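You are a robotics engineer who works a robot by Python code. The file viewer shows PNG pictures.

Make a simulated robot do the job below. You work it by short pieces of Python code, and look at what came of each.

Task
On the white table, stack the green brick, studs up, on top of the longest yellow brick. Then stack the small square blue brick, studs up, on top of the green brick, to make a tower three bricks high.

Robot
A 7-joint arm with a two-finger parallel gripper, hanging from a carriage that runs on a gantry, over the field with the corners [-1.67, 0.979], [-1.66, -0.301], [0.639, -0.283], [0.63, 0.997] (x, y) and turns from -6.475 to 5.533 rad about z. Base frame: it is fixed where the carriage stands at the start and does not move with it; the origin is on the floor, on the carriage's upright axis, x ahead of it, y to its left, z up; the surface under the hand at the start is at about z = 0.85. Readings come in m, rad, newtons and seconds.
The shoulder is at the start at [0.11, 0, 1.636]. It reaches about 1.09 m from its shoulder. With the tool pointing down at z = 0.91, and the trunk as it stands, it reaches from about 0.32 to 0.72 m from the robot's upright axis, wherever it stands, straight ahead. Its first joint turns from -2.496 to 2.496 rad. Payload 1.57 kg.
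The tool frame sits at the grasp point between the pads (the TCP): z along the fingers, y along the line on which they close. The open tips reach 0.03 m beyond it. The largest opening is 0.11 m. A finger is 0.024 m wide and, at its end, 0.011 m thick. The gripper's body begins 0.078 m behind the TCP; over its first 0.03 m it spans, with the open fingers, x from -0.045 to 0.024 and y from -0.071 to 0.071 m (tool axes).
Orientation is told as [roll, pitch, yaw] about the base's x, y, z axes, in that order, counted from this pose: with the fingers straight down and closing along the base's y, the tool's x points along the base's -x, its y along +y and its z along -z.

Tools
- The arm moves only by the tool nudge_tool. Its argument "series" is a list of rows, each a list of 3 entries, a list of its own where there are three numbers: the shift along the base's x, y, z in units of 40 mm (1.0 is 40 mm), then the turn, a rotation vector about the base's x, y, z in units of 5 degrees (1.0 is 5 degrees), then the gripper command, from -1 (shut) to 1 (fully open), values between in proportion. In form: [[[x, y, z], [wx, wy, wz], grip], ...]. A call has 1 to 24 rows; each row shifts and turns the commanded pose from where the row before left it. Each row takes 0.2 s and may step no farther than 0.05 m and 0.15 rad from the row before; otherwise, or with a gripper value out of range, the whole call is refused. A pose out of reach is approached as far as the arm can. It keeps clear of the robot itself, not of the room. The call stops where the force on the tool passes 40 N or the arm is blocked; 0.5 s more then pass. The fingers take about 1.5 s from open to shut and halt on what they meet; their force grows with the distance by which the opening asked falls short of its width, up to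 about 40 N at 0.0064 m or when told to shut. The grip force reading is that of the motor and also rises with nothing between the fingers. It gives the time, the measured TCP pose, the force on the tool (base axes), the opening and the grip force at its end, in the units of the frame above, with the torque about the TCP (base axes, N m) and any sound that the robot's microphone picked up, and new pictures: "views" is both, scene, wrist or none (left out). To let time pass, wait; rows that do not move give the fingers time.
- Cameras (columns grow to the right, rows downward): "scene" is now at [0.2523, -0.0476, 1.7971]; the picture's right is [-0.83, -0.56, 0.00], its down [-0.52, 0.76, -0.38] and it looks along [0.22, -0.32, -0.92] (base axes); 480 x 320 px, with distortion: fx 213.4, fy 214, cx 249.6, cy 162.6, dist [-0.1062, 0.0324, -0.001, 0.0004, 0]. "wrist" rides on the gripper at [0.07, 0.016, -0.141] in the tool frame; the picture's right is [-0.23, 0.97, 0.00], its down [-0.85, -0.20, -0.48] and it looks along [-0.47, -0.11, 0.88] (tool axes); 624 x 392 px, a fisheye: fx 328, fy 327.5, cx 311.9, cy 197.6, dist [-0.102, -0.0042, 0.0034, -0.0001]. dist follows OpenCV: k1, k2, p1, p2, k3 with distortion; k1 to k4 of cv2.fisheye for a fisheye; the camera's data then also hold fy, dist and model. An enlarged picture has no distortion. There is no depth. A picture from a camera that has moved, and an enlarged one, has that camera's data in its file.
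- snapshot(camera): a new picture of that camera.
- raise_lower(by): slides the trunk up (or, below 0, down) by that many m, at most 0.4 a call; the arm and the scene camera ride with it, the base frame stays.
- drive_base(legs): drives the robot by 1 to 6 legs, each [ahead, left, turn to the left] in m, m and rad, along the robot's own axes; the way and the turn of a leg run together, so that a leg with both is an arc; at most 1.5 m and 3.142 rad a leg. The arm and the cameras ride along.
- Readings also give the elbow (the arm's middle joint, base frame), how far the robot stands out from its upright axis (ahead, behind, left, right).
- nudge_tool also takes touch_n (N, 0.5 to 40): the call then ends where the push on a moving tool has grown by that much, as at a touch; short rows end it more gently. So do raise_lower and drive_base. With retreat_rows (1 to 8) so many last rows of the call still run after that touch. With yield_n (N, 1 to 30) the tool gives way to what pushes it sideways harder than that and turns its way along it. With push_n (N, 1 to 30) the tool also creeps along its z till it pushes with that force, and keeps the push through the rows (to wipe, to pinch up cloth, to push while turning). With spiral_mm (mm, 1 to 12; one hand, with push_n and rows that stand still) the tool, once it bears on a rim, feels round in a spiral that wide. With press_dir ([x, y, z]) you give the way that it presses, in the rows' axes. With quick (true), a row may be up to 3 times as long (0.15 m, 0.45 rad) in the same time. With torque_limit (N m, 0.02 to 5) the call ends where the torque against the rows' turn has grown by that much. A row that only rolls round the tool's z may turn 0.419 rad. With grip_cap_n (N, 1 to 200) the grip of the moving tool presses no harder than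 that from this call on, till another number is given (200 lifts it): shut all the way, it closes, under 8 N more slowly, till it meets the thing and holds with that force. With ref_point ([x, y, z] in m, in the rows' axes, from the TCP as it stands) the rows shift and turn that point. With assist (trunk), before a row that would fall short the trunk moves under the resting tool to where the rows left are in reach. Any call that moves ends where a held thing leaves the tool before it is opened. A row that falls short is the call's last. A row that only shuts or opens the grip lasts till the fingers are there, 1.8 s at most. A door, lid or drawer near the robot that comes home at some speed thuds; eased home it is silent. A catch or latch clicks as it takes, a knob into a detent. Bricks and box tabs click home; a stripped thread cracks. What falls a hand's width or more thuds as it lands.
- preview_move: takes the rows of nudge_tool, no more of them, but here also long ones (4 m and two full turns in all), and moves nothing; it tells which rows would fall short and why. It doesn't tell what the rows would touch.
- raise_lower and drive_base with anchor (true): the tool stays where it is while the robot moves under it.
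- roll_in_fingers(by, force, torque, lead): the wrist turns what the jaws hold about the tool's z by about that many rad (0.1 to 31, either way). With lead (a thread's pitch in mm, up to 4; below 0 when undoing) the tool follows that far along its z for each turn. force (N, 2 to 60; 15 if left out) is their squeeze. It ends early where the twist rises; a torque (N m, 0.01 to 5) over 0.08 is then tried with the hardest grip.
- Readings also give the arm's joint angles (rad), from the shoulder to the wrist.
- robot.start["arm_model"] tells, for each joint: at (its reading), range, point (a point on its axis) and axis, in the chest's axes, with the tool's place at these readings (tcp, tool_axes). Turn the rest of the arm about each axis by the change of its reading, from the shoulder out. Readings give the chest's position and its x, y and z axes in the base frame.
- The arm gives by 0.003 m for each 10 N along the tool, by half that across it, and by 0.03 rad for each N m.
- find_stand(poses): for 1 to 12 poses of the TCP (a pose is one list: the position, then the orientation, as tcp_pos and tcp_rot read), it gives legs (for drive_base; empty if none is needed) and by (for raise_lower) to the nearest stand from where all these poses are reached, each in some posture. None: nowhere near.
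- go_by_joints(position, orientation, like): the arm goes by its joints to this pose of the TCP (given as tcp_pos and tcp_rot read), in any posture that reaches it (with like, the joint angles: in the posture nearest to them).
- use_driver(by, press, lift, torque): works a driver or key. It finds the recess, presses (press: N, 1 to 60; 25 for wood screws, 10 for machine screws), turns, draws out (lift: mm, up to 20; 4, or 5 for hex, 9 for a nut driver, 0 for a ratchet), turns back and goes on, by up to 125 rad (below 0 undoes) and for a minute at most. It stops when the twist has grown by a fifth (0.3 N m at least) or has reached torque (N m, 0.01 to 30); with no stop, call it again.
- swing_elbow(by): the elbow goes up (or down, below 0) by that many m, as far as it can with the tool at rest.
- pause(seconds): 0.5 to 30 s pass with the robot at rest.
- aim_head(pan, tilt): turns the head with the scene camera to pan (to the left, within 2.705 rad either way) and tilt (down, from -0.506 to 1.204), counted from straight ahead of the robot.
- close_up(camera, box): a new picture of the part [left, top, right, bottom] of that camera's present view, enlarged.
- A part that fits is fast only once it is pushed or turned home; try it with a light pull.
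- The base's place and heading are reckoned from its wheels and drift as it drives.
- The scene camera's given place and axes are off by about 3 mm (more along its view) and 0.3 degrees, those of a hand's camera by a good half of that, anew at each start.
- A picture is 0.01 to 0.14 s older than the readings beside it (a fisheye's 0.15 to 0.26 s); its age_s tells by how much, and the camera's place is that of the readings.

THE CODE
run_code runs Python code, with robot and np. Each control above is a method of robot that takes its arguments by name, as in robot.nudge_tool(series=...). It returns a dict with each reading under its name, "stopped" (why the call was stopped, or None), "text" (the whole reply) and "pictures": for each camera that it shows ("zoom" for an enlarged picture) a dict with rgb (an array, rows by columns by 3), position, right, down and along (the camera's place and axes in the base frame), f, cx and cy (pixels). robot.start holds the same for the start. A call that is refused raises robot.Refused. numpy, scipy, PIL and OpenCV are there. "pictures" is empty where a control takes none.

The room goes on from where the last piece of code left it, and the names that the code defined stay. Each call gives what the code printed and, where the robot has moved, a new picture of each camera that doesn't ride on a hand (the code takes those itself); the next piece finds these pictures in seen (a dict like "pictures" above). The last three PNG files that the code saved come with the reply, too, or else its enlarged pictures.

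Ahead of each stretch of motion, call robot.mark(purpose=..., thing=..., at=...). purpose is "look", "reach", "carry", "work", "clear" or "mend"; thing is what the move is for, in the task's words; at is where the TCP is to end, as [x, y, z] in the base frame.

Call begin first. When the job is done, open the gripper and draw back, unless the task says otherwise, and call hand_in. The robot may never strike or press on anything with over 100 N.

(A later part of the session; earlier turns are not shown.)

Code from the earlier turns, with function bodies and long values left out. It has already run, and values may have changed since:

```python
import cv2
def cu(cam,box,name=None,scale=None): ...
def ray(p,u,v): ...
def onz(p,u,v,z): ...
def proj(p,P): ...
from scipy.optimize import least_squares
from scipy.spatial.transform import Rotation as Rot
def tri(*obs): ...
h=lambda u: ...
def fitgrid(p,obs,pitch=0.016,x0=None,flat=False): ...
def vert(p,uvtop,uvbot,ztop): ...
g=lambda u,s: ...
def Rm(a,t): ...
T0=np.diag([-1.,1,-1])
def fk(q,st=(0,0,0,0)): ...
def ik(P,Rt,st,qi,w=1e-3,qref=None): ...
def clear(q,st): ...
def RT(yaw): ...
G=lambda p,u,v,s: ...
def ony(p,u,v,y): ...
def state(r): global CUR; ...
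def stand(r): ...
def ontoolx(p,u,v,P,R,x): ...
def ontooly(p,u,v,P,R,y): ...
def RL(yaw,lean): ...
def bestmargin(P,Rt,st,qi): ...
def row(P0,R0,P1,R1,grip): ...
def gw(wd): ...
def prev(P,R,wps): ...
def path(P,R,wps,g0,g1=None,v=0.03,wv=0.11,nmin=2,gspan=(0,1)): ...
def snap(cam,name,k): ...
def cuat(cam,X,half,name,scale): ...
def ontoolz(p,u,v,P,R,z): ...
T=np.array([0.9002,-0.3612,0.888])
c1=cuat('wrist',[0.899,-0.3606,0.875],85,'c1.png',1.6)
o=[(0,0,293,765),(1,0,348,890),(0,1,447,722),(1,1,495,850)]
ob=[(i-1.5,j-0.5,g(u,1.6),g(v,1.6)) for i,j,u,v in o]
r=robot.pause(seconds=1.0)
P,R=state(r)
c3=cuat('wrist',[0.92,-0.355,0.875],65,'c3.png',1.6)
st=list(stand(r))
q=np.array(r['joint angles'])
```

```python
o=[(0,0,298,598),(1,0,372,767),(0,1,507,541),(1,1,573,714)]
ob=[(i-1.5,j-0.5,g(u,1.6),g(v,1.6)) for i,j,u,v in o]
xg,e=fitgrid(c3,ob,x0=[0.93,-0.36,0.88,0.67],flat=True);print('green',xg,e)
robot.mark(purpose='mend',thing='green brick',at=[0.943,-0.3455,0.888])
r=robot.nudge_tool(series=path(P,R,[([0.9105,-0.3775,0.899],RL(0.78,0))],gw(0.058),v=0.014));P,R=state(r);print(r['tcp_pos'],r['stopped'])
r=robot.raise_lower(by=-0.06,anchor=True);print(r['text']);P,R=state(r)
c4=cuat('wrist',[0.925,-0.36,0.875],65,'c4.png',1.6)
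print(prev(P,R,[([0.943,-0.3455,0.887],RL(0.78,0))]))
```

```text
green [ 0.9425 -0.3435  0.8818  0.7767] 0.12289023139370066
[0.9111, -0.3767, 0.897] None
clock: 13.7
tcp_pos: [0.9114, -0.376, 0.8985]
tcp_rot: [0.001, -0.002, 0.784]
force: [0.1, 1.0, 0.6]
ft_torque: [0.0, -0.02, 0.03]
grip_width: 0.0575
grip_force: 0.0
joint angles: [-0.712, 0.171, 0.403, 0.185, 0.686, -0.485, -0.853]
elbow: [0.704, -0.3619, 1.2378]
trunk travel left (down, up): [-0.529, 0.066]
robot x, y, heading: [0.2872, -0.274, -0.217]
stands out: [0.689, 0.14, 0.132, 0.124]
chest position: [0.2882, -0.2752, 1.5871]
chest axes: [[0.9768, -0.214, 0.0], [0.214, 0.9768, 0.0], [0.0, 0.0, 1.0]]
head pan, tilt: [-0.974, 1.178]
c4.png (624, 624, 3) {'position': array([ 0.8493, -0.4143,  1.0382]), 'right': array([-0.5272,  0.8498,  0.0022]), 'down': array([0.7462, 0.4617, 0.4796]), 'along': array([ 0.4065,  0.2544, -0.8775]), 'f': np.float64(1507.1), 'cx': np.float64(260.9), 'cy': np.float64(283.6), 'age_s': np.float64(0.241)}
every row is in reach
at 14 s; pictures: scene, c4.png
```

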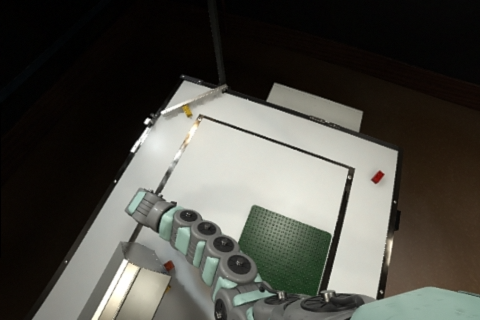

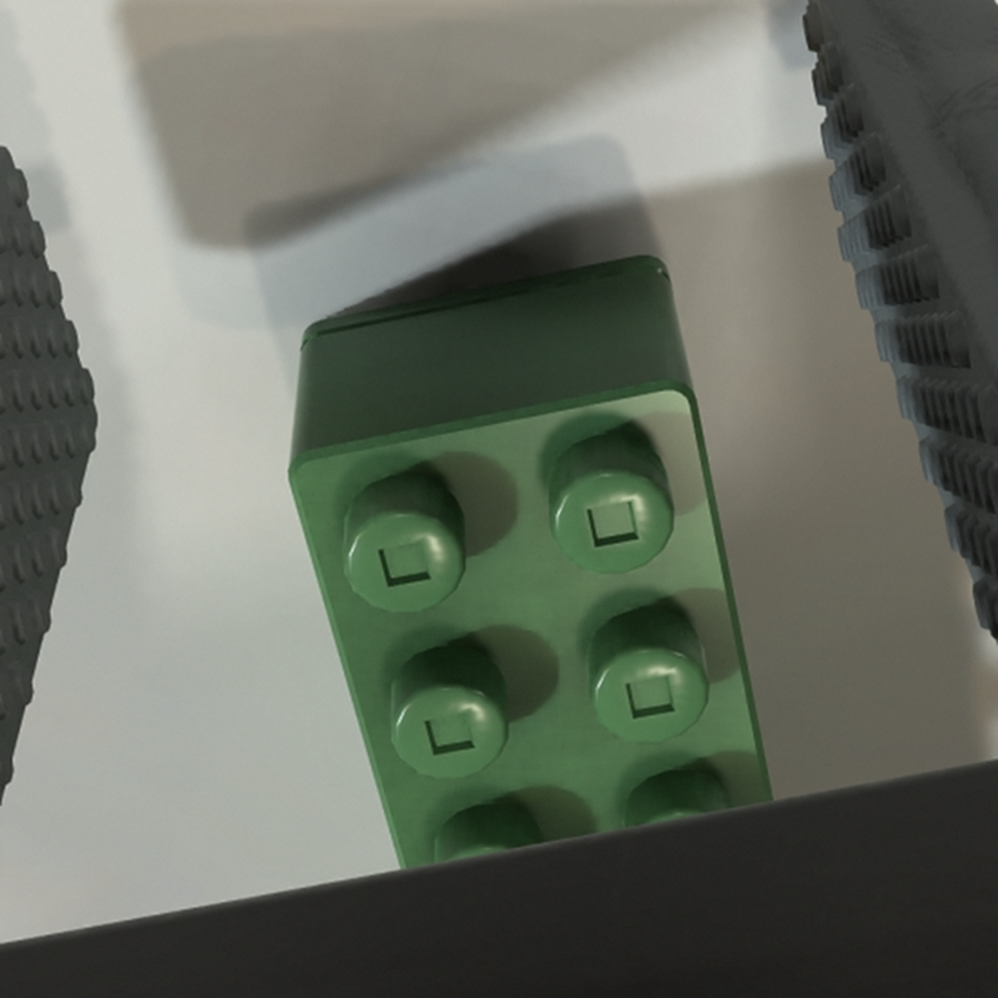

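```python
o=[(0,0,405,564),(1,0,449,734),(0,1,611,521),(1,1,651,696)]
ob=[(i-1.5,j-0.5,g(u,1.6),g(v,1.6)) for i,j,u,v in o]
xg,e=fitgrid(c4,ob,x0=[0.93,-0.36,0.88,0.67],flat=True);print('green',xg,e)
CAL=np.array([0.0009,0.0016,0])
T=xg[:3]-RL(xg[3],0)@CAL;T[2]=0.888;print(T)
assert np.linalg.norm(T[:2]-[0.944,-0.344])<0.004
robot.mark(purpose='reach',thing='green brick',at=T.tolist())
r=robot.nudge_tool(series=path(P,R,[(T,RL(0.778,0))],gw(0.058),gw(0.046),v=0.014,gspan=(0.3,1)));P,R=state(r);print(r['text'])
c5=cuat('wrist',T-[0,0,0.012],85,'c5.png',1.6)
```

```text
green [ 0.9413 -0.3426  0.8827  0.7823] 0.570843951008923
[ 0.9431 -0.3431  0.888 ]
clock: 15.3
tcp_pos: [0.9423, -0.3433, 0.8882]
tcp_rot: [0.004, 0.0, 0.777]
force: [0.7, -0.3, 0.0]
ft_torque: [0.05, 0.0, -0.03]
grip_width: 0.0455
grip_force: 0.0
joint angles: [-0.688, 0.258, 0.319, 0.093, 0.461, -0.429, -0.925]
elbow: [0.7525, -0.312, 1.2579]
joints allow a turn about the tool's z of: [4.014, -2.094]
trunk travel left (down, up): [-0.529, 0.066]
robot x, y, heading: [0.2872, -0.274, -0.217]
stands out: [0.713, 0.14, 0.152, 0.124]
chest position: [0.2896, -0.2761, 1.5896]
chest axes: [[0.9768, -0.214, 0.0], [0.214, 0.9768, 0.0], [0.0, 0.0, 1.0]]
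head pan, tilt: [-0.974, 1.178]
c5.png (624, 624, 3) {'position': array([ 0.8821, -0.3806,  1.0284]), 'right': array([-0.5212,  0.8534,  0.004 ]), 'down': array([0.7512, 0.4565, 0.4769]), 'along': array([ 0.4052,  0.2515, -0.8789]), 'f': np.float64(1112.5), 'cx': np.float64(314.6), 'cy': np.float64(385.2), 'age_s': np.float64(0.243)}
at 15 s; pictures: scene, c5.png
```

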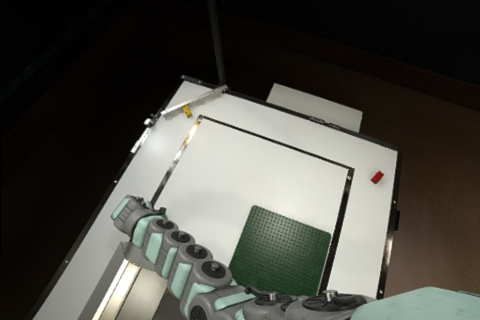

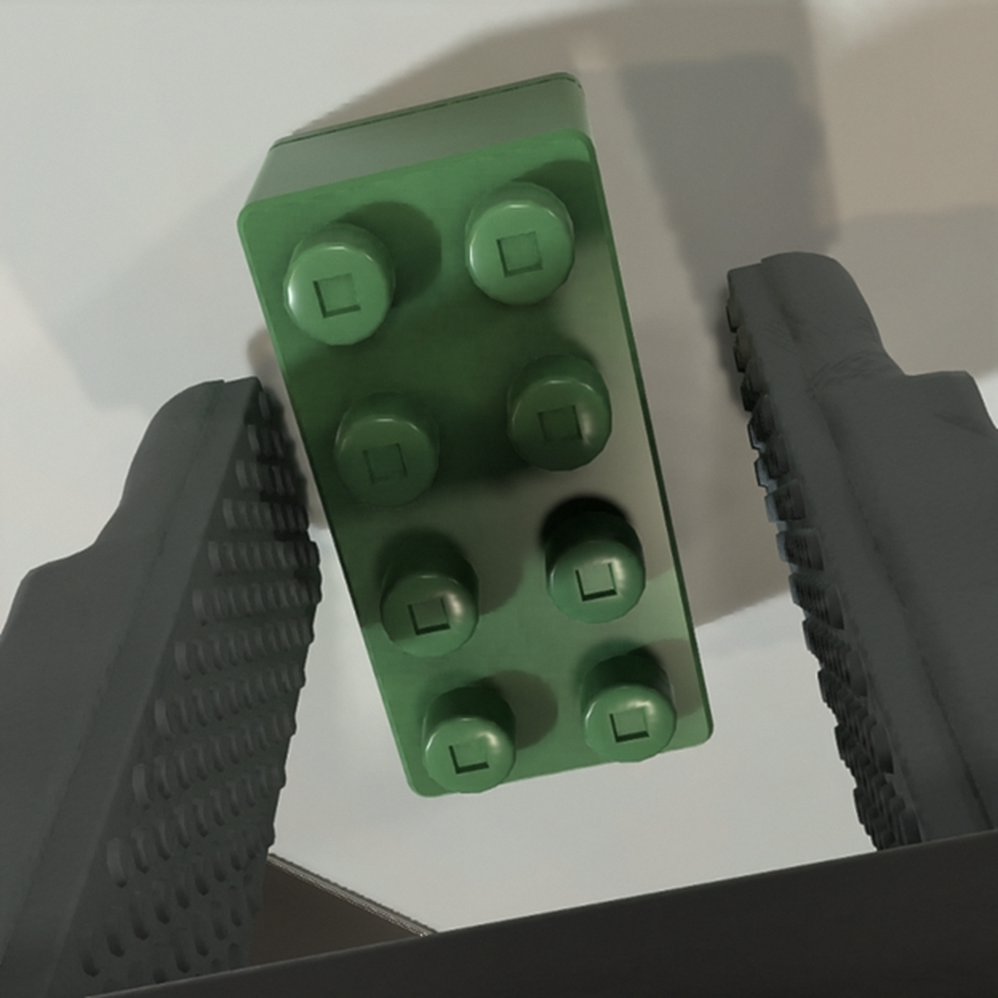

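```python
o=[(0,0,336,295),(1,0,386,463),(2,0,429,615),(3,0,469,754),(0,1,520,252),(1,1,560,424),(2,1,596,580),(3,1,630,723)]
ob=[(i-1.5,j-0.5,g(u,1.6),g(v,1.6)) for i,j,u,v in o]
print('green',fitgrid(c5,ob,x0=[0.93,-0.36,0.88,0.67],flat=True),fitgrid(c5,ob,x0=[0.93,-0.36,0.88,0.67]))
Z=[0,0,0]
r=robot.nudge_tool(series=[[Z,Z,-1]]);P,R=state(r);print(r['text'])
Pg,Rg=P,R
assert 0.026<r['grip_width']<0.034
robot.mark(purpose='carry',thing='green brick',at=[0.481,-0.194,0.912])
r=robot.raise_lower(by=0.064);P,R=state(r);print(r['text'])
c6=cuat('wrist',P-[0,0,0.012],85,'c6.png',1.6)
```

```text
green (array([ 0.942 , -0.3445,  0.8815,  0.7775]), np.float64(0.329235372212298)) (array([ 0.9418, -0.3446,  0.8819,  0.7766, -0.0041,  0.0084]), np.float64(0.2816266865363438))
clock: 16.5
tcp_pos: [0.9424, -0.3432, 0.8882]
tcp_rot: [0.004, 0.002, 0.777]
force: [0.6, -0.5, -0.2]
mean force: [0.04, 0.15, 0.13]
ft_torque: [0.01, 0.01, 0.01]
grip_width: 0.0309
grip_force: 40.1
joint angles: [-0.688, 0.258, 0.319, 0.093, 0.461, -0.429, -0.925]
elbow: [0.7525, -0.312, 1.2579]
joints allow a turn about the tool's z of: [4.014, -2.094]
trunk travel left (down, up): [-0.529, 0.066]
robot x, y, heading: [0.2872, -0.274, -0.217]
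stands out: [0.713, 0.14, 0.152, 0.124]
chest position: [0.2896, -0.2761, 1.5896]
chest axes: [[0.9768, -0.214, 0.0], [0.214, 0.9768, 0.0], [0.0, 0.0, 1.0]]
head pan, tilt: [-0.974, 1.178]
clock: 17.9
tcp_pos: [0.9406, -0.342, 0.9513]
tcp_rot: [0.004, 0.002, 0.777]
force: [0.6, -0.1, 0.3]
ft_torque: [-0.01, 0.04, -0.01]
grip_width: 0.0309
grip_force: 39.7
joint angles: [-0.684, 0.258, 0.318, 0.094, 0.461, -0.431, -0.923]
elbow: [0.7485, -0.3126, 1.3234]
trunk travel left (down, up): [-0.593, 0.002]
robot x, y, heading: [0.2872, -0.274, -0.217]
stands out: [0.712, 0.14, 0.151, 0.124]
chest position: [0.2887, -0.2747, 1.6554]
chest axes: [[0.9768, -0.2139, -0.0001], [0.2139, 0.9768, 0.0], [0.0001, 0.0, 1.0]]
head pan, tilt: [-0.974, 1.178]
c6.png (624, 624, 3) {'position': array([ 0.8815, -0.3806,  1.0924]), 'right': array([-0.5213,  0.8534,  0.0041]), 'down': array([0.751 , 0.4565, 0.4771]), 'along': array([ 0.4052,  0.2518, -0.8789]), 'f': np.float64(1109.8), 'cx': np.float64(300.4), 'cy': np.float64(394.5), 'age_s': np.float64(0.242)}
at 18 s; pictures: scene, c6.png
```

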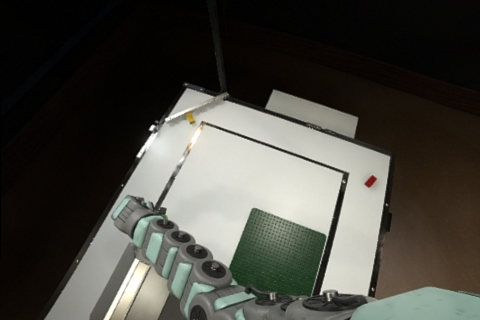

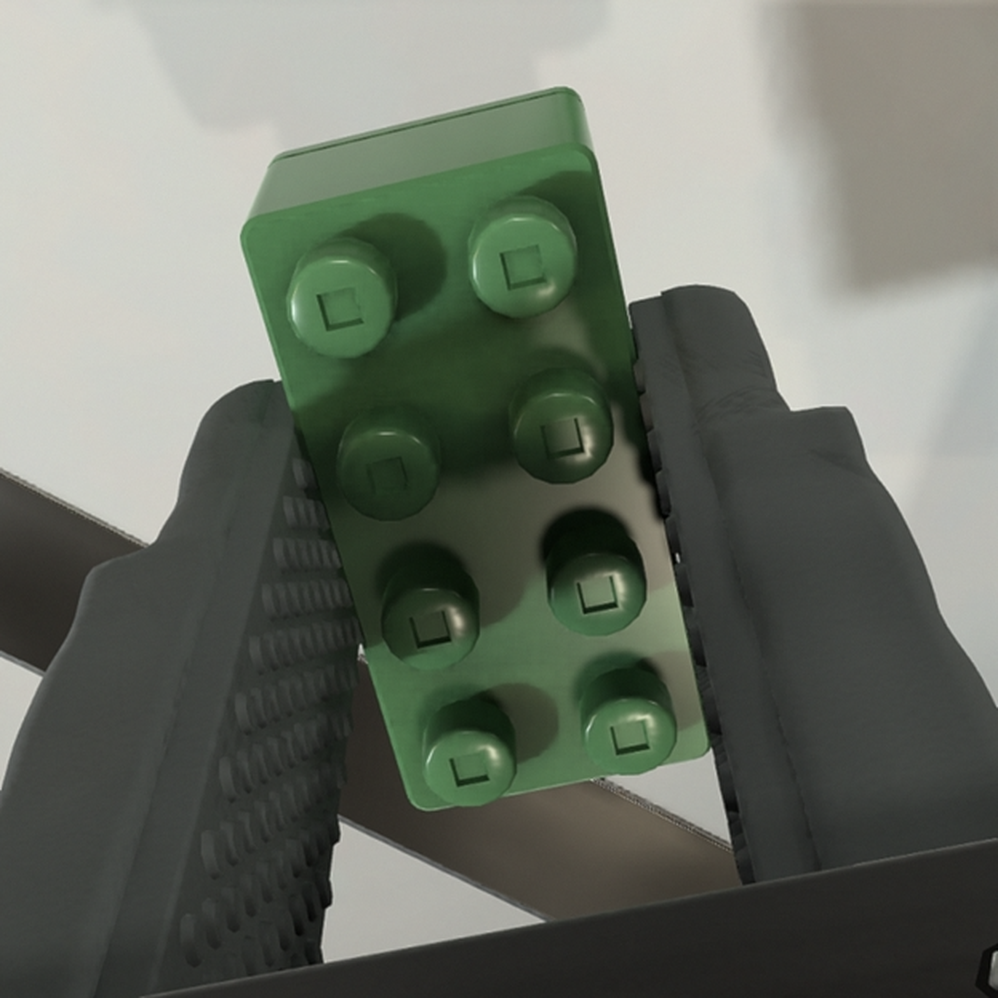

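```python
T=np.array([0.480,-0.1945,0.929])
robot.mark(purpose='carry',thing='green brick',at=[0.480,-0.1945,0.912])
rows=path(P,R,[([0.80,-0.35,0.951],RL(0.55,0)),([0.64,-0.305,0.948],RL(0.25,0)),([0.52,-0.222,0.941],RL(0.05,0)),(T,RL(0.012,0))],-1,v=0.032)
print(len(rows),robot.preview_move(series=rows)['text'])
r=robot.nudge_tool(series=rows);P,R=state(r);print(r['text'])
wr3=snap('wrist','wrist3.png',2)
d1=cuat('wrist',P-[0.012,0,0.03],115,'d1.png',1.6)
```

```text
18 every row is in reach
clock: 21.9
tcp_pos: [0.4806, -0.1936, 0.9314]
tcp_rot: [0.001, -0.004, 0.017]
force: [0.5, 0.1, 0.3]
ft_torque: [-0.01, 0.0, 0.0]
grip_width: 0.0309
grip_force: 40.1
joint angles: [-1.115, -0.229, 0.058, 0.599, 0.087, -0.565, 0.967]
elbow: [0.3611, -0.377, 1.231]
joints allow a turn about the tool's z of: [3.142, -4.887]
trunk travel left (down, up): [-0.593, 0.002]
robot x, y, heading: [0.2872, -0.274, -0.217]
stands out: [0.344, 0.14, 0.184, 0.243]
chest position: [0.2896, -0.275, 1.6539]
chest axes: [[0.9768, -0.214, 0.0], [0.214, 0.9768, 0.0001], [0.0, -0.0001, 1.0]]
head pan, tilt: [-0.974, 1.178]
d1.png (624, 624, 3) {'position': array([ 0.4091, -0.1804,  1.0713]), 'right': array([0.2117, 0.9773, 0.0026]), 'down': array([ 0.8576, -0.1871,  0.4791]), 'along': array([ 0.4687, -0.0992, -0.8778]), 'f': np.float64(730.9), 'cx': np.float64(316.3), 'cy': np.float64(459.8), 'age_s': np.float64(0.25)}
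at 22 s; pictures: scene, wrist3.png, d1.png
```

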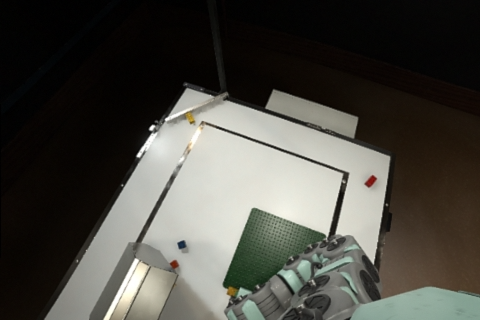

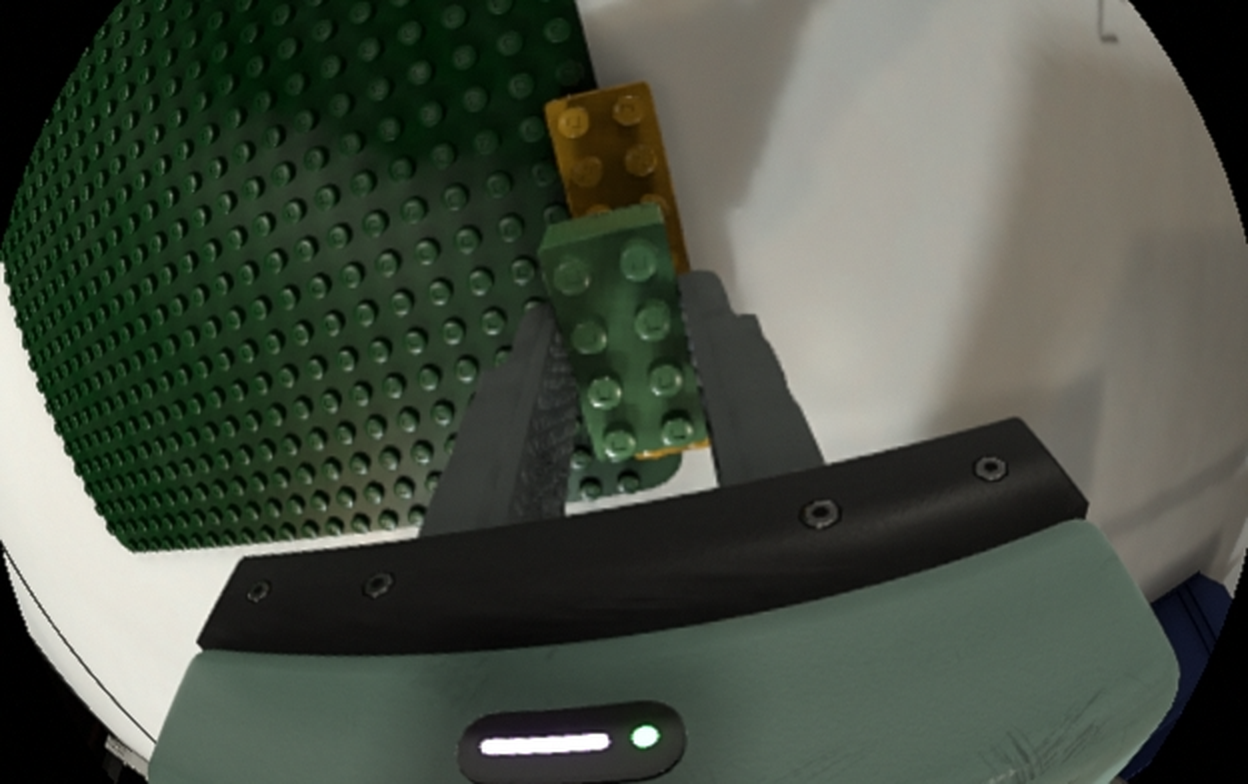

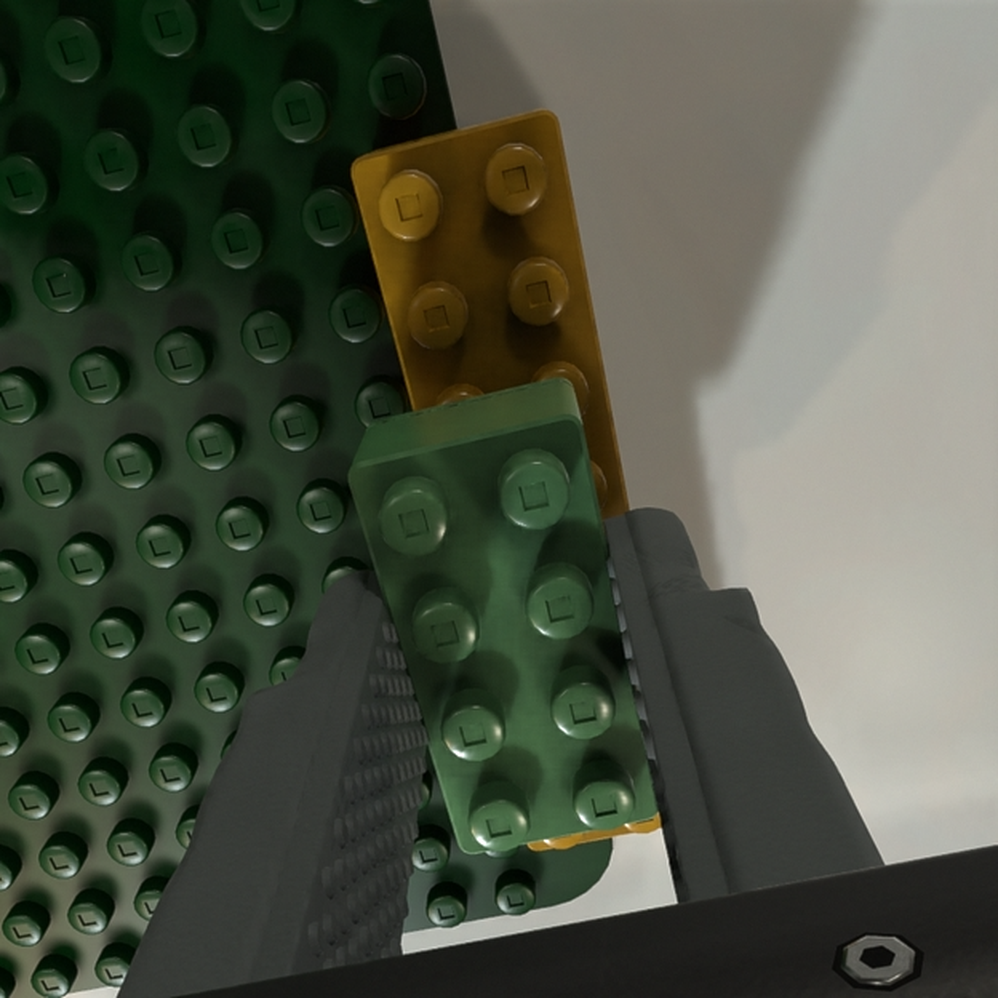

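```python
def fit3(p,obs,s,x0,flat=False):
    L=np.array([[i*0.016,j*0.016,z] for i,j,z,u,v in obs]);U=g(np.array([[u,v] for i,j,z,u,v in obs],float),s)
    def RR(x): return Rot.from_euler('xyz',[0,0,x[3]] if flat else [x[4],x[5],x[3]]).as_matrix()
    r=least_squares(lambda x:(proj(p,L@RR(x).T+x[:3])-U).ravel(),np.r_[x0,[] if flat else [0,0]])
    return r.x,RR(r.x),np.sqrt(np.mean(r.fun**2))
pl=[(-1,0,395,86),(-1,-1,298,110),(-1,-2,204,135),(-1,-3,111,160),(-1,-4,20,185),(0,-1,327,217),(0,-2,236,240),(0,-3,146,263),(0,-4,59,286),(1,-1,353,316),(1,-2,266,337),(1,-3,180,357),(1,-4,95,378),(2,-1,378,408),(2,-2,294,427),(2,-3,210,446),(2,-4,128,465),(2,-5,47,484),(3,-2,319,510),(3,-3,239,527),(3,-4,159,545),(3,-5,80,563),(4,-3,265,604),(4,-4,188,620),(4,-5,112,637),(4,-6,37,653),(5,-4,215,690),(5,-5,142,706),(5,-6,69,721),(6,-5,169,771),(6,-6,99,785),(6,-7,29,799),(7,-6,125,846),(9,-1,515,899),(9,-2,445,911),(8,-2,428,854)]
pl=[(i-3.5,j-0.5,0,u,v) for i,j,u,v in pl]
xp,Rp,e=fit3(d1,pl,1.6,[0.48,-0.19,0.859,0]);print('plate',xp,e)
ye=[(i-3.5,j-0.5,0,u,v) for i,j,u,v in [(0,0,409,206),(0,1,514,179),(1,0,437,317),(1,1,538,292)]]
xy,Ry,e=fit3(d1,ye,1.6,[0.48,-0.19,0.88,0],True);print('yellow',xy,e)
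gr=[(i-1.5,j-0.5,0,u,v) for i,j,u,v in [(0,0,413,522),(0,1,534,495),(1,0,444,632),(1,1,559,608),(2,0,472,734),(2,1,582,712),(3,0,498,826),(3,1,604,806)]]
xg,Rgn,e=fit3(d1,gr,1.6,[0.48,-0.19,0.92,0]);print('green',xg,e,R.T@(xg[:3]-P))
print('cam in tool',R.T@(np.array(d1['position'])-P))
```

```text
plate [ 0.4758 -0.1884  0.8589  0.0075  0.013   0.0052] 0.40636822537580414
yellow [ 0.4758 -0.188   0.882   0.0174] 0.14733833107736938
green [ 0.4777 -0.1937  0.925   0.0142  0.013  -0.0074] 0.1819696571409357 [ 0.0029 -0.0001  0.0063]
cam in tool [ 0.0707  0.0146 -0.1402]
at 22 s; pictures: none, as the robot has not moved
```

```python
T=P+[-0.0019,0.0046,-0.0105]
rows=path(P,R,[(T,Rot.from_euler('xyz',[0.002,0.0,0.011]).as_matrix()@T0)],-1,v=0.006)+[[Z,Z,-1]]
r=robot.nudge_tool(series=rows);P,R=state(r);print(T,r['text'])
d2=cuat('wrist',P-[0.012,0,0.03],115,'d2.png',1.6)
```

```text
[ 0.4787 -0.189   0.9209] clock: 23.6
tcp_pos: [0.4807, -0.1901, 0.9206]
tcp_rot: [0.001, 0.005, 0.006]
force: [0.2, -0.3, -1.0]
ft_torque: [-0.01, -0.01, 0.01]
grip_width: 0.0309
grip_force: 39.8
joint angles: [-1.134, -0.222, 0.045, 0.583, 0.077, -0.557, 0.976]
elbow: [0.3601, -0.3698, 1.2246]
joints allow a turn about the tool's z of: [3.142, -5.061]
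trunk travel left (down, up): [-0.593, 0.002]
robot x, y, heading: [0.2872, -0.274, -0.217]
stands out: [0.344, 0.14, 0.188, 0.238]
chest position: [0.2896, -0.275, 1.6539]
chest axes: [[0.9768, -0.214, 0.0], [0.214, 0.9768, 0.0], [0.0, 0.0, 1.0]]
head pan, tilt: [-0.974, 1.178]
d2.png (624, 624, 3) {'position': array([ 0.4109, -0.1758,  1.0613]), 'right': array([ 0.2204,  0.9754, -0.0003]), 'down': array([ 0.8588, -0.1939,  0.4741]), 'along': array([ 0.4625, -0.1047, -0.8805]), 'f': np.float64(729.7), 'cx': np.float64(318.4), 'cy': np.float64(462.9), 'age_s': np.float64(0.252)}
at 24 s; pictures: scene, d2.png
```

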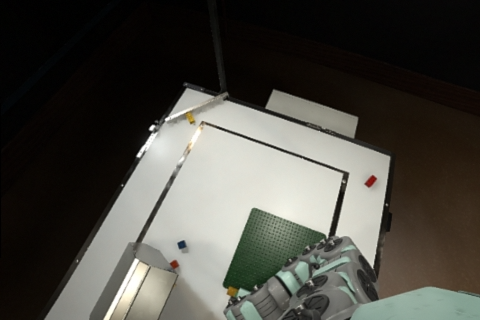

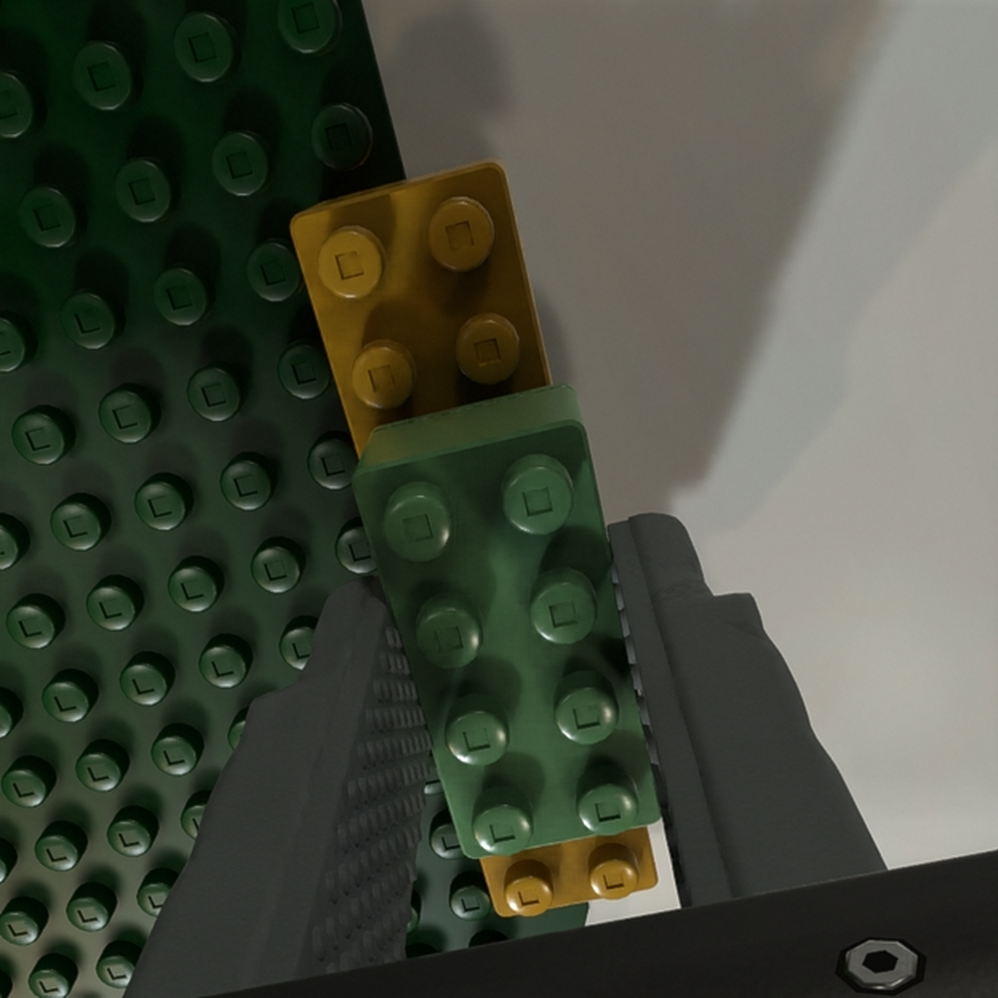

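```python
pl=[(-2,0,306,20),(-2,-1,203,47),(-2,-2,102,75),(-1,0,339,135),(-1,-1,240,162),(-1,-2,142,190),(-1,-3,47,217),(0,-1,273,271),(0,-2,180,296),(0,-3,87,321),(1,-1,303,371),(1,-2,214,394),(1,-3,125,416),(1,-4,38,437),(2,-1,331,463),(2,-2,245,484),(2,-3,160,504),(2,-4,76,525),(3,-2,274,569),(3,-3,192,589),(3,-4,111,608),(3,-5,31,627),(4,-3,221,666),(4,-4,143,684),(4,-5,65,702),(5,-4,173,755),(5,-5,98,772),(5,-6,24,789),(6,-5,128,837),(6,-6,58,852),(8,-1,469,903)]
pl=[(i-3.5,j-0.5,0,u,v) for i,j,u,v in pl]
xp,Rp,e=fit3(d2,pl,1.6,[0.48,-0.19,0.859,0]);print('plate',xp,e)
ye=[(i-3.5,j-0.5,0,u,v) for i,j,u,v in [(0,0,349,264),(0,1,459,235),(1,0,382,378),(1,1,487,351),(7,0,527,895),(7,1,614,878)]]
xy,Ry,e=fit3(d2,ye,1.6,[0.48,-0.19,0.88,0],True);print('yellow',xy,e,fit3(d2,ye,1.6,[0.48,-0.19,0.88,0])[::2])
gr=[(i-1.5,j-0.5,0,u,v) for i,j,u,v in [(0,0,416,527),(0,1,537,500),(1,0,447,637),(1,1,562,613),(2,0,475,739),(2,1,585,717),(3,0,501,831),(3,1,607,811)]]
xg,Rgn,e=fit3(d2,gr,1.6,[0.48,-0.19,0.92,0]);print('green',xg,e,R.T@(xg[:3]-P))
print('offset in plate frame',Rp.T@(xg[:3]-0.029*Rgn[:,2]-xp[:3]))
```

```text
plate [ 0.4802 -0.1934  0.86    0.013   0.001  -0.0061] 0.5137702927833171
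yellow [ 0.4802 -0.1934  0.8842  0.0127] 0.3513138164620542 (array([ 0.4801, -0.1933,  0.8846,  0.0121, -0.009 ,  0.0059]), np.float64(0.3248310091035838))
green [ 0.4783 -0.19    0.9149  0.0052  0.0111 -0.0014] 0.18252513231263356 [0.0023 0.0001 0.0057]
offset in plate frame [-0.0016  0.0038  0.0259]
at 24 s; pictures: none, as the robot has not moved
```

```python
def shift(d,w=(0,0,0),grip=-1,n=1): return [[list(map(float,np.array(d)/0.04/n)),list(map(float,np.array(w)/np.radians(5)/n)),grip]]*n
r=robot.nudge_tool(series=shift([0.0017,-0.0035,0],[0,-0.002,0.007],n=2)+[[Z,Z,-1]]*2);P,R=state(r);print(r['text'])
d3=cuat('wrist',P-[0.012,0,0.03],115,'d3.png',1.6)
```

```text
clock: 24.5
tcp_pos: [0.4812, -0.1957, 0.9205]
tcp_rot: [0.0, 0.002, 0.018]
force: [-0.2, -0.3, 0.0]
mean force: [-0.25, 0.36, 1.04]
ft_torque: [-0.02, 0.0, -0.01]
grip_width: 0.0309
grip_force: 40.0
joint angles: [-1.112, -0.223, 0.056, 0.583, 0.091, -0.555, 0.956]
elbow: [0.3603, -0.3752, 1.2282]
joints allow a turn about the tool's z of: [3.316, -5.061]
trunk travel left (down, up): [-0.593, 0.002]
robot x, y, heading: [0.2872, -0.274, -0.217]
stands out: [0.344, 0.14, 0.185, 0.239]
chest position: [0.2896, -0.275, 1.6539]
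chest axes: [[0.9768, -0.214, 0.0], [0.214, 0.9768, 0.0], [0.0, 0.0, 1.0]]
head pan, tilt: [-0.974, 1.178]
d3.png (624, 624, 3) {'position': array([ 0.4126, -0.1812,  1.0604]), 'right': array([0.2096, 0.9778, 0.0005]), 'down': array([ 0.8596, -0.1844,  0.4765]), 'along': array([ 0.466 , -0.0995, -0.8792]), 'f': np.float64(725.9), 'cx': np.float64(325.6), 'cy': np.float64(469.9), 'age_s': np.float64(0.253)}
at 25 s; pictures: scene, d3.png
```

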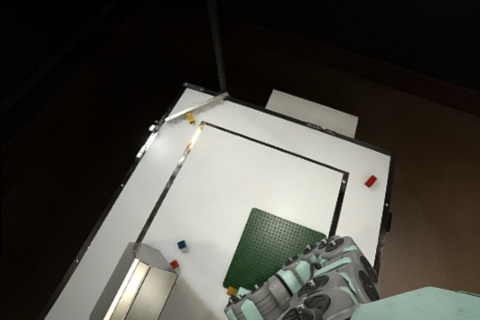

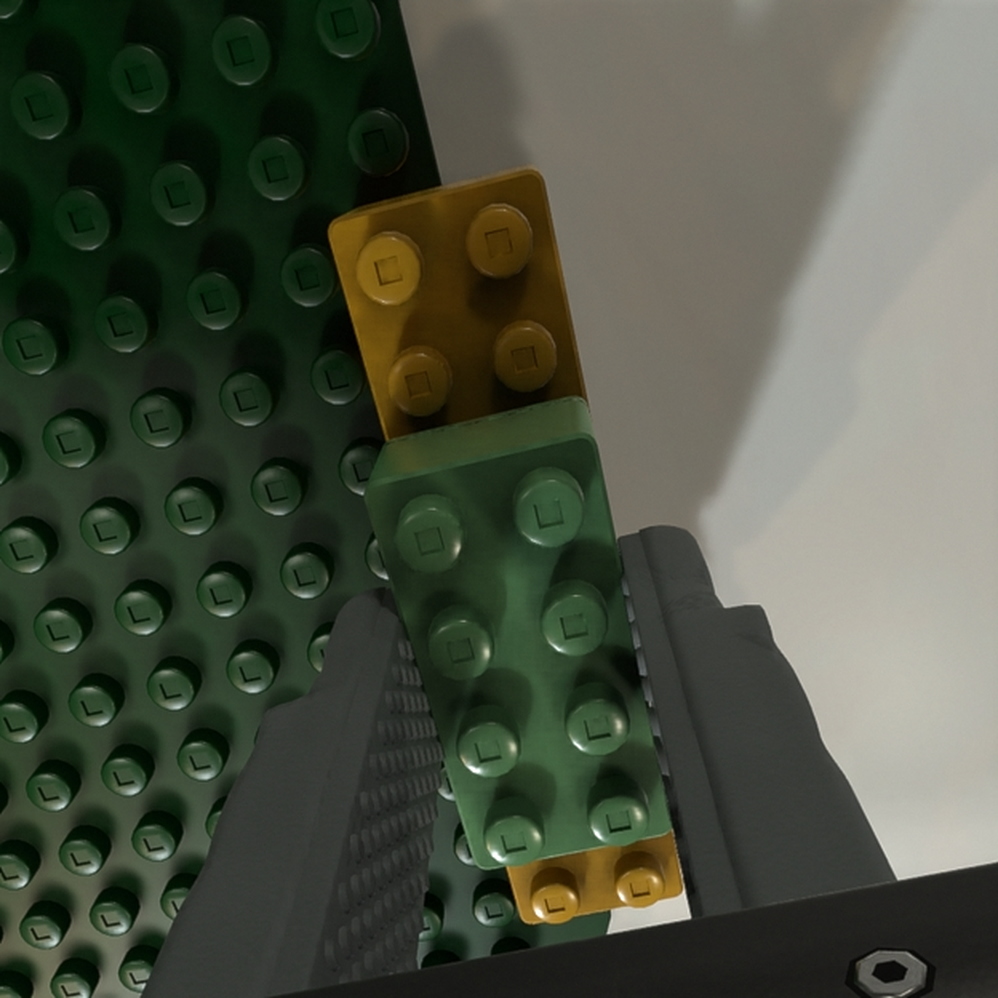

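```python
ye=[(i-3.5,j-0.5,0,u,v) for i,j,u,v in [(0,0,387,269),(0,1,497,242),(1,0,417,384),(1,1,524,359),(7,0,553,902),(7,1,640,886)]]
pl=[(-2,0,345,24),(-2,-1,241,50),(-2,-2,138,78),(-2,-3,38,106),(-1,0,376,142),(-1,-1,275,168),(-1,-2,177,195),(-1,-3,81,220),(0,-1,307,277),(0,-2,213,301),(0,-3,121,325),(0,-4,30,348),(1,-1,336,378),(1,-2,245,400),(1,-3,156,421),(1,-4,70,441),(2,-2,276,490),(2,-3,190,510),(2,-4,105,530),(2,-5,22,550),(3,-2,304,576),(3,-3,221,594),(3,-4,140,612),(3,-5,59,631),(4,-3,250,672),(4,-4,171,689),(4,-5,93,706),(5,-4,201,760),(5,-5,125,776),(6,-5,154,842),(8,-1,495,910)]
pl=[(i-3.5,j-0.5,-0.024,u,v) for i,j,u,v in pl]
xy,Ry,e=fit3(d3,ye+pl,1.6,[0.48,-0.19,0.88,0]);print('yellow',xy,e)
gr=[(i-1.5,j-0.5,0,u,v) for i,j,u,v in [(0,0,429,539),(0,1,549,512),(1,0,460,649),(1,1,574,624),(2,0,487,750),(2,1,597,727),(3,0,513,841),(3,1,619,821)]]
xg,Rgn,e=fit3(d3,gr,1.6,[0.48,-0.19,0.92,0]);print('green',xg,e,R.T@(xg[:3]-P))
print('offset in yellow frame',Ry.T@(xg[:3]-0.029*Rgn[:,2]-xy[:3]))
```

```text
yellow [ 0.4824 -0.1946  0.884   0.015   0.0029 -0.0003] 0.4087776931122111
green [ 0.4806 -0.1945  0.9141  0.0162 -0.0014 -0.0015] 0.20837388058140652 [0.0006 0.0012 0.0064]
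offset in yellow frame [-0.0017  0.0001  0.0011]
at 25 s; pictures: none, as the robot has not moved
```

```python
robot.mark(purpose='work',thing='green brick onto the longest yellow brick',at=[0.4825,-0.195,0.913])
r=robot.nudge_tool(series=shift([0.0012,0,-0.0003])+shift([0,0,-0.007],n=7),touch_n=5);P,R=state(r);print(r['text'])
d4=cuat('wrist',P-[0.012,0,0.03],115,'d4.png',1.6)
```

```text
clock: 25.4
tcp_pos: [0.4821, -0.1939, 0.9205]
tcp_rot: [0.0, 0.004, 0.018]
force: [0.1, -0.3, 0.1]
ft_torque: [0.04, -0.01, 0.0]
grip_width: 0.0309
grip_force: 40.0
joint angles: [-1.114, -0.223, 0.054, 0.585, 0.091, -0.557, 0.958]
elbow: [0.3629, -0.3728, 1.225]
joints allow a turn about the tool's z of: [3.142, -4.887]
trunk travel left (down, up): [-0.592, 0.003]
robot x, y, heading: [0.2872, -0.274, -0.217]
stands out: [0.344, 0.14, 0.186, 0.239]
chest position: [0.2896, -0.275, 1.6539]
chest axes: [[0.9768, -0.214, 0.0], [0.214, 0.9768, 0.0], [0.0, 0.0, 1.0]]
head pan, tilt: [-0.974, 1.178]
stops so far: 1, the hardest at 62 N
stopped in row 2: the force on the tool passed its limit at 62 N (the readings are from after the stop); the commanded pose is now the measured one
d4.png (624, 624, 3) {'position': array([ 0.4121, -0.1799,  1.0613]), 'right': array([ 0.211 ,  0.9775, -0.0007]), 'down': array([ 0.8606, -0.1853,  0.4745]), 'along': array([ 0.4637, -0.1006, -0.8803]), 'f': np.float64(729.7), 'cx': np.float64(319.4), 'cy': np.float64(462.7), 'age_s': np.float64(0.224)}
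at 25 s; hardest force stop 62 N; pictures: scene, d4.png
```

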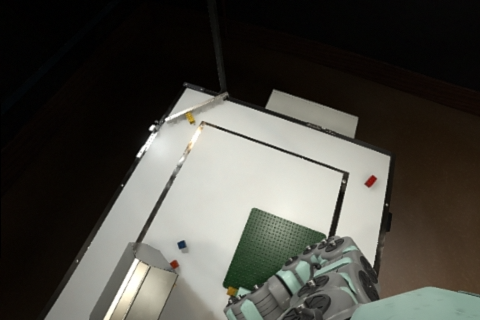

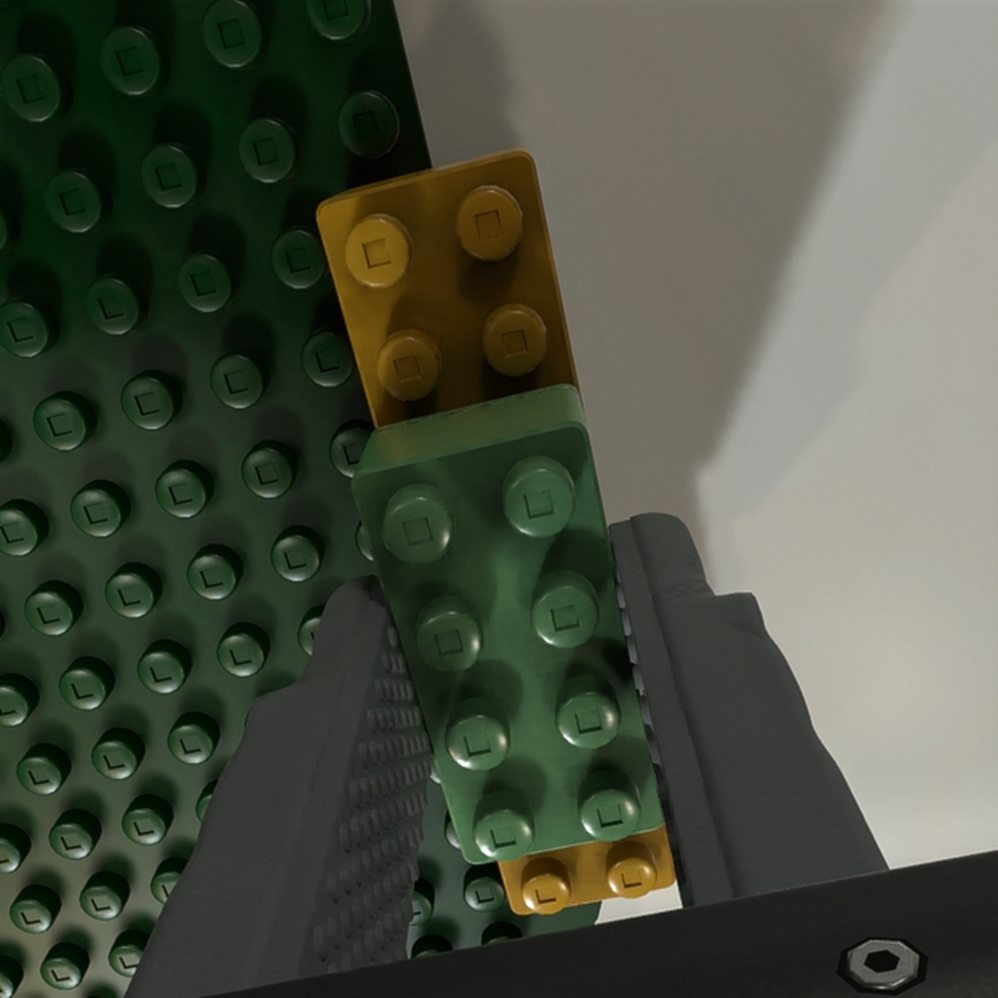

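```python
ye=[(i-3.5,j-0.5,0,u,v) for i,j,u,v in [(0,0,376,251),(0,1,487,224),(1,0,407,368),(1,1,513,342),(7,0,545,893),(7,1,632,878)]]
pl=[(-2,-1,231,33),(-2,-2,129,61),(-2,-3,29,89),(-1,0,367,124),(-1,-1,266,150),(-1,-2,167,176),(-1,-3,72,202),(0,-1,297,259),(0,-2,203,283),(0,-3,111,306),(0,-4,20,330),(1,-1,326,360),(1,-2,235,382),(1,-3,147,403),(1,-4,61,424),(2,-2,267,473),(2,-3,181,493),(2,-4,97,512),(3,-2,295,558),(3,-3,212,577),(3,-4,130,595),(3,-5,50,614),(4,-3,241,655),(4,-4,162,672),(4,-5,83,690),(5,-4,191,745),(5,-5,115,761),(6,-5,145,828),(8,-1,484,895)]
pl=[(i-3.5,j-0.5,-0.024,u,v) for i,j,u,v in pl]
xy,Ry,e=fit3(d4,ye+pl,1.6,[0.48,-0.19,0.88,0]);print('all',xy,e)
print('plate',fit3(d4,pl,1.6,[0.48,-0.19,0.88,0])[::2]);print('yel',fit3(d4,ye,1.6,[0.48,-0.19,0.88,0])[::2])
gr=[(i-1.5,j-0.5,0,u,v) for i,j,u,v in [(0,0,416,530),(0,1,539,503),(1,0,447,642),(1,1,564,617),(2,0,476,743),(2,1,587,721),(3,0,502,836),(3,1,609,816)]]
xg,Rgn,e=fit3(d4,gr,1.6,[0.48,-0.19,0.92,0]);print('green',xg,e,R.T@(xg[:3]-P))
print('offset in yellow frame',Ry.T@(xg[:3]-0.029*Rgn[:,2]-xy[:3]))
```

```text
all [ 0.4809 -0.1935  0.8851  0.0138  0.0182 -0.0009] 0.5776674393784557
plate (array([ 0.4808, -0.1933,  0.8837,  0.0156,  0.0041, -0.004 ]), np.float64(0.41222253882706505))
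yel (array([ 0.4808, -0.1933,  0.886 ,  0.014 ,  0.0247, -0.0009]), np.float64(0.27696631295555935))
green [ 0.4794 -0.1935  0.917   0.0136  0.0075  0.0104] 0.17425809729923444 [0.0027 0.0004 0.0035]
offset in yellow frame [-0.0018  0.0003  0.0029]
at 25 s; pictures: none, as the robot has not moved
```

```python
def up(p,s=3.2): return cv2.resize(p['rgb'],None,fx=s,fy=s,interpolation=cv2.INTER_CUBIC)
def track(pa,pb,u,v,hw=14,guess=(-10,-14),sr=14):
    A,B=up(pa),up(pb);U,V=int(2*u),int(2*v);H=2*hw;S=2*sr;gu,gv=2*guess[0],2*guess[1]
    t=A[V-H:V+H,U-H:U+H];w=B[V+gv-H-S:V+gv+H+S,U+gu-H-S:U+gu+H+S]
    m=cv2.matchTemplate(w,t,cv2.TM_CCOEFF_NORMED);_,mx,_,l=cv2.minMaxLoc(m)
    return u+(l[0]-S+gu)/2,v+(l[1]-S+gv)/2,mx
pl3=[(-2,-1,241,50),(-2,-2,138,78),(-1,0,376,142),(-1,-1,275,168),(-1,-2,177,195),(-1,-3,81,220),(0,-1,307,277),(0,-2,213,301),(0,-3,121,325),(1,-1,336,378),(1,-2,245,400),(1,-3,156,421),(1,-4,70,441),(2,-2,276,490),(2,-3,190,510),(2,-4,105,530),(3,-2,304,576),(3,-3,221,594),(3,-4,140,612),(3,-5,59,631),(4,-3,250,672),(4,-4,171,689),(4,-5,93,706),(5,-4,201,760),(5,-5,125,776),(6,-5,154,842),(7,-6,111,917),(8,-1,495,910)]
ye3=[(0,0,387,269),(0,1,497,242),(1,0,417,384),(1,1,524,359),(7,0,553,902),(7,1,640,886)]
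gr3=[(0,0,429,539),(0,1,549,512),(1,0,460,649),(1,1,574,624),(2,0,487,750),(2,1,597,727),(3,0,513,841),(3,1,619,821)]
tr=lambda L:[(i,j,*track(d3,d4,u,v)[:2]) for i,j,u,v in L]
pl4,ye4,gr4=tr(pl3),tr(ye3),tr(gr3)
for p,pl_,ye_,gr_ in ((d3,pl3,ye3,gr3),(d4,pl4,ye4,gr4)):
    xp,Rp,e=fit3(p,[(i-3.5,j-0.5,-0.024,u,v) for i,j,u,v in pl_],1.6,[0.48,-0.19,0.88,0]);print('plate',xp,e)
    pr=proj(p,np.array([[(i-3.5)*0.016,(j-0.5)*0.016,0] for i,j,u,v in ye_])@Rp.T+xp[:3])
    print(np.round(g(np.array(ye_)[:,2:],1.6)-pr,1).tolist())
    xg,Rgn,e=fit3(p,[(i-1.5,j-0.5,0,u,v) for i,j,u,v in gr_],1.6,[0.48,-0.19,0.92,0]);print('green',xg,e,Rp.T@(xg[:3]-0.029*Rgn[:,2]-xp[:3]))
d5=cuat('wrist',[0.44,-0.194,0.885],48,'d5.png',1.6)
d6=cuat('wrist',[0.535,-0.194,0.885],48,'d6.png',1.6)
```

```text
plate [ 0.4824 -0.1946  0.8845  0.0144  0.0076  0.0013] 0.34085379240149466
[[0.1, -1.0], [-0.3, -0.6], [-0.1, -0.4], [0.5, -0.3], [-0.9, -1.2], [0.4, -1.5]]
green [ 0.4806 -0.1945  0.9141  0.0162 -0.0014 -0.0015] 0.20837388058140652 [-0.0018  0.0001  0.0006]
plate [ 0.481  -0.1934  0.8839  0.0136  0.0092  0.0014] 0.3573733570760281
[[-0.9, -0.2], [-0.6, -0.1], [-1.1, 1.2], [0.5, 1.0], [-0.8, 3.2], [0.9, 2.9]]
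green [ 0.4795 -0.1934  0.9166  0.0143  0.0053  0.0015] 0.22988261834156132 [-0.0015  0.0002  0.0037]
d5.png (624, 624, 3) {'position': array([ 0.4121, -0.1799,  1.0613]), 'right': array([ 0.211 ,  0.9775, -0.0007]), 'down': array([ 0.8606, -0.1853,  0.4745]), 'along': array([ 0.4637, -0.1006, -0.8803]), 'f': np.float64(1771.2), 'cx': np.float64(400.4), 'cy': np.float64(936.6), 'age_s': np.float64(0.224)}
d6.png (624, 624, 3) {'position': array([ 0.4121, -0.1799,  1.0613]), 'right': array([ 0.211 ,  0.9775, -0.0007]), 'down': array([ 0.8606, -0.1853,  0.4745]), 'along': array([ 0.4637, -0.1006, -0.8803]), 'f': np.float64(2030.9), 'cx': np.float64(188.3), 'cy': np.float64(65.7), 'age_s': np.float64(0.224)}
at 25 s; pictures: d5.png, d6.png
```

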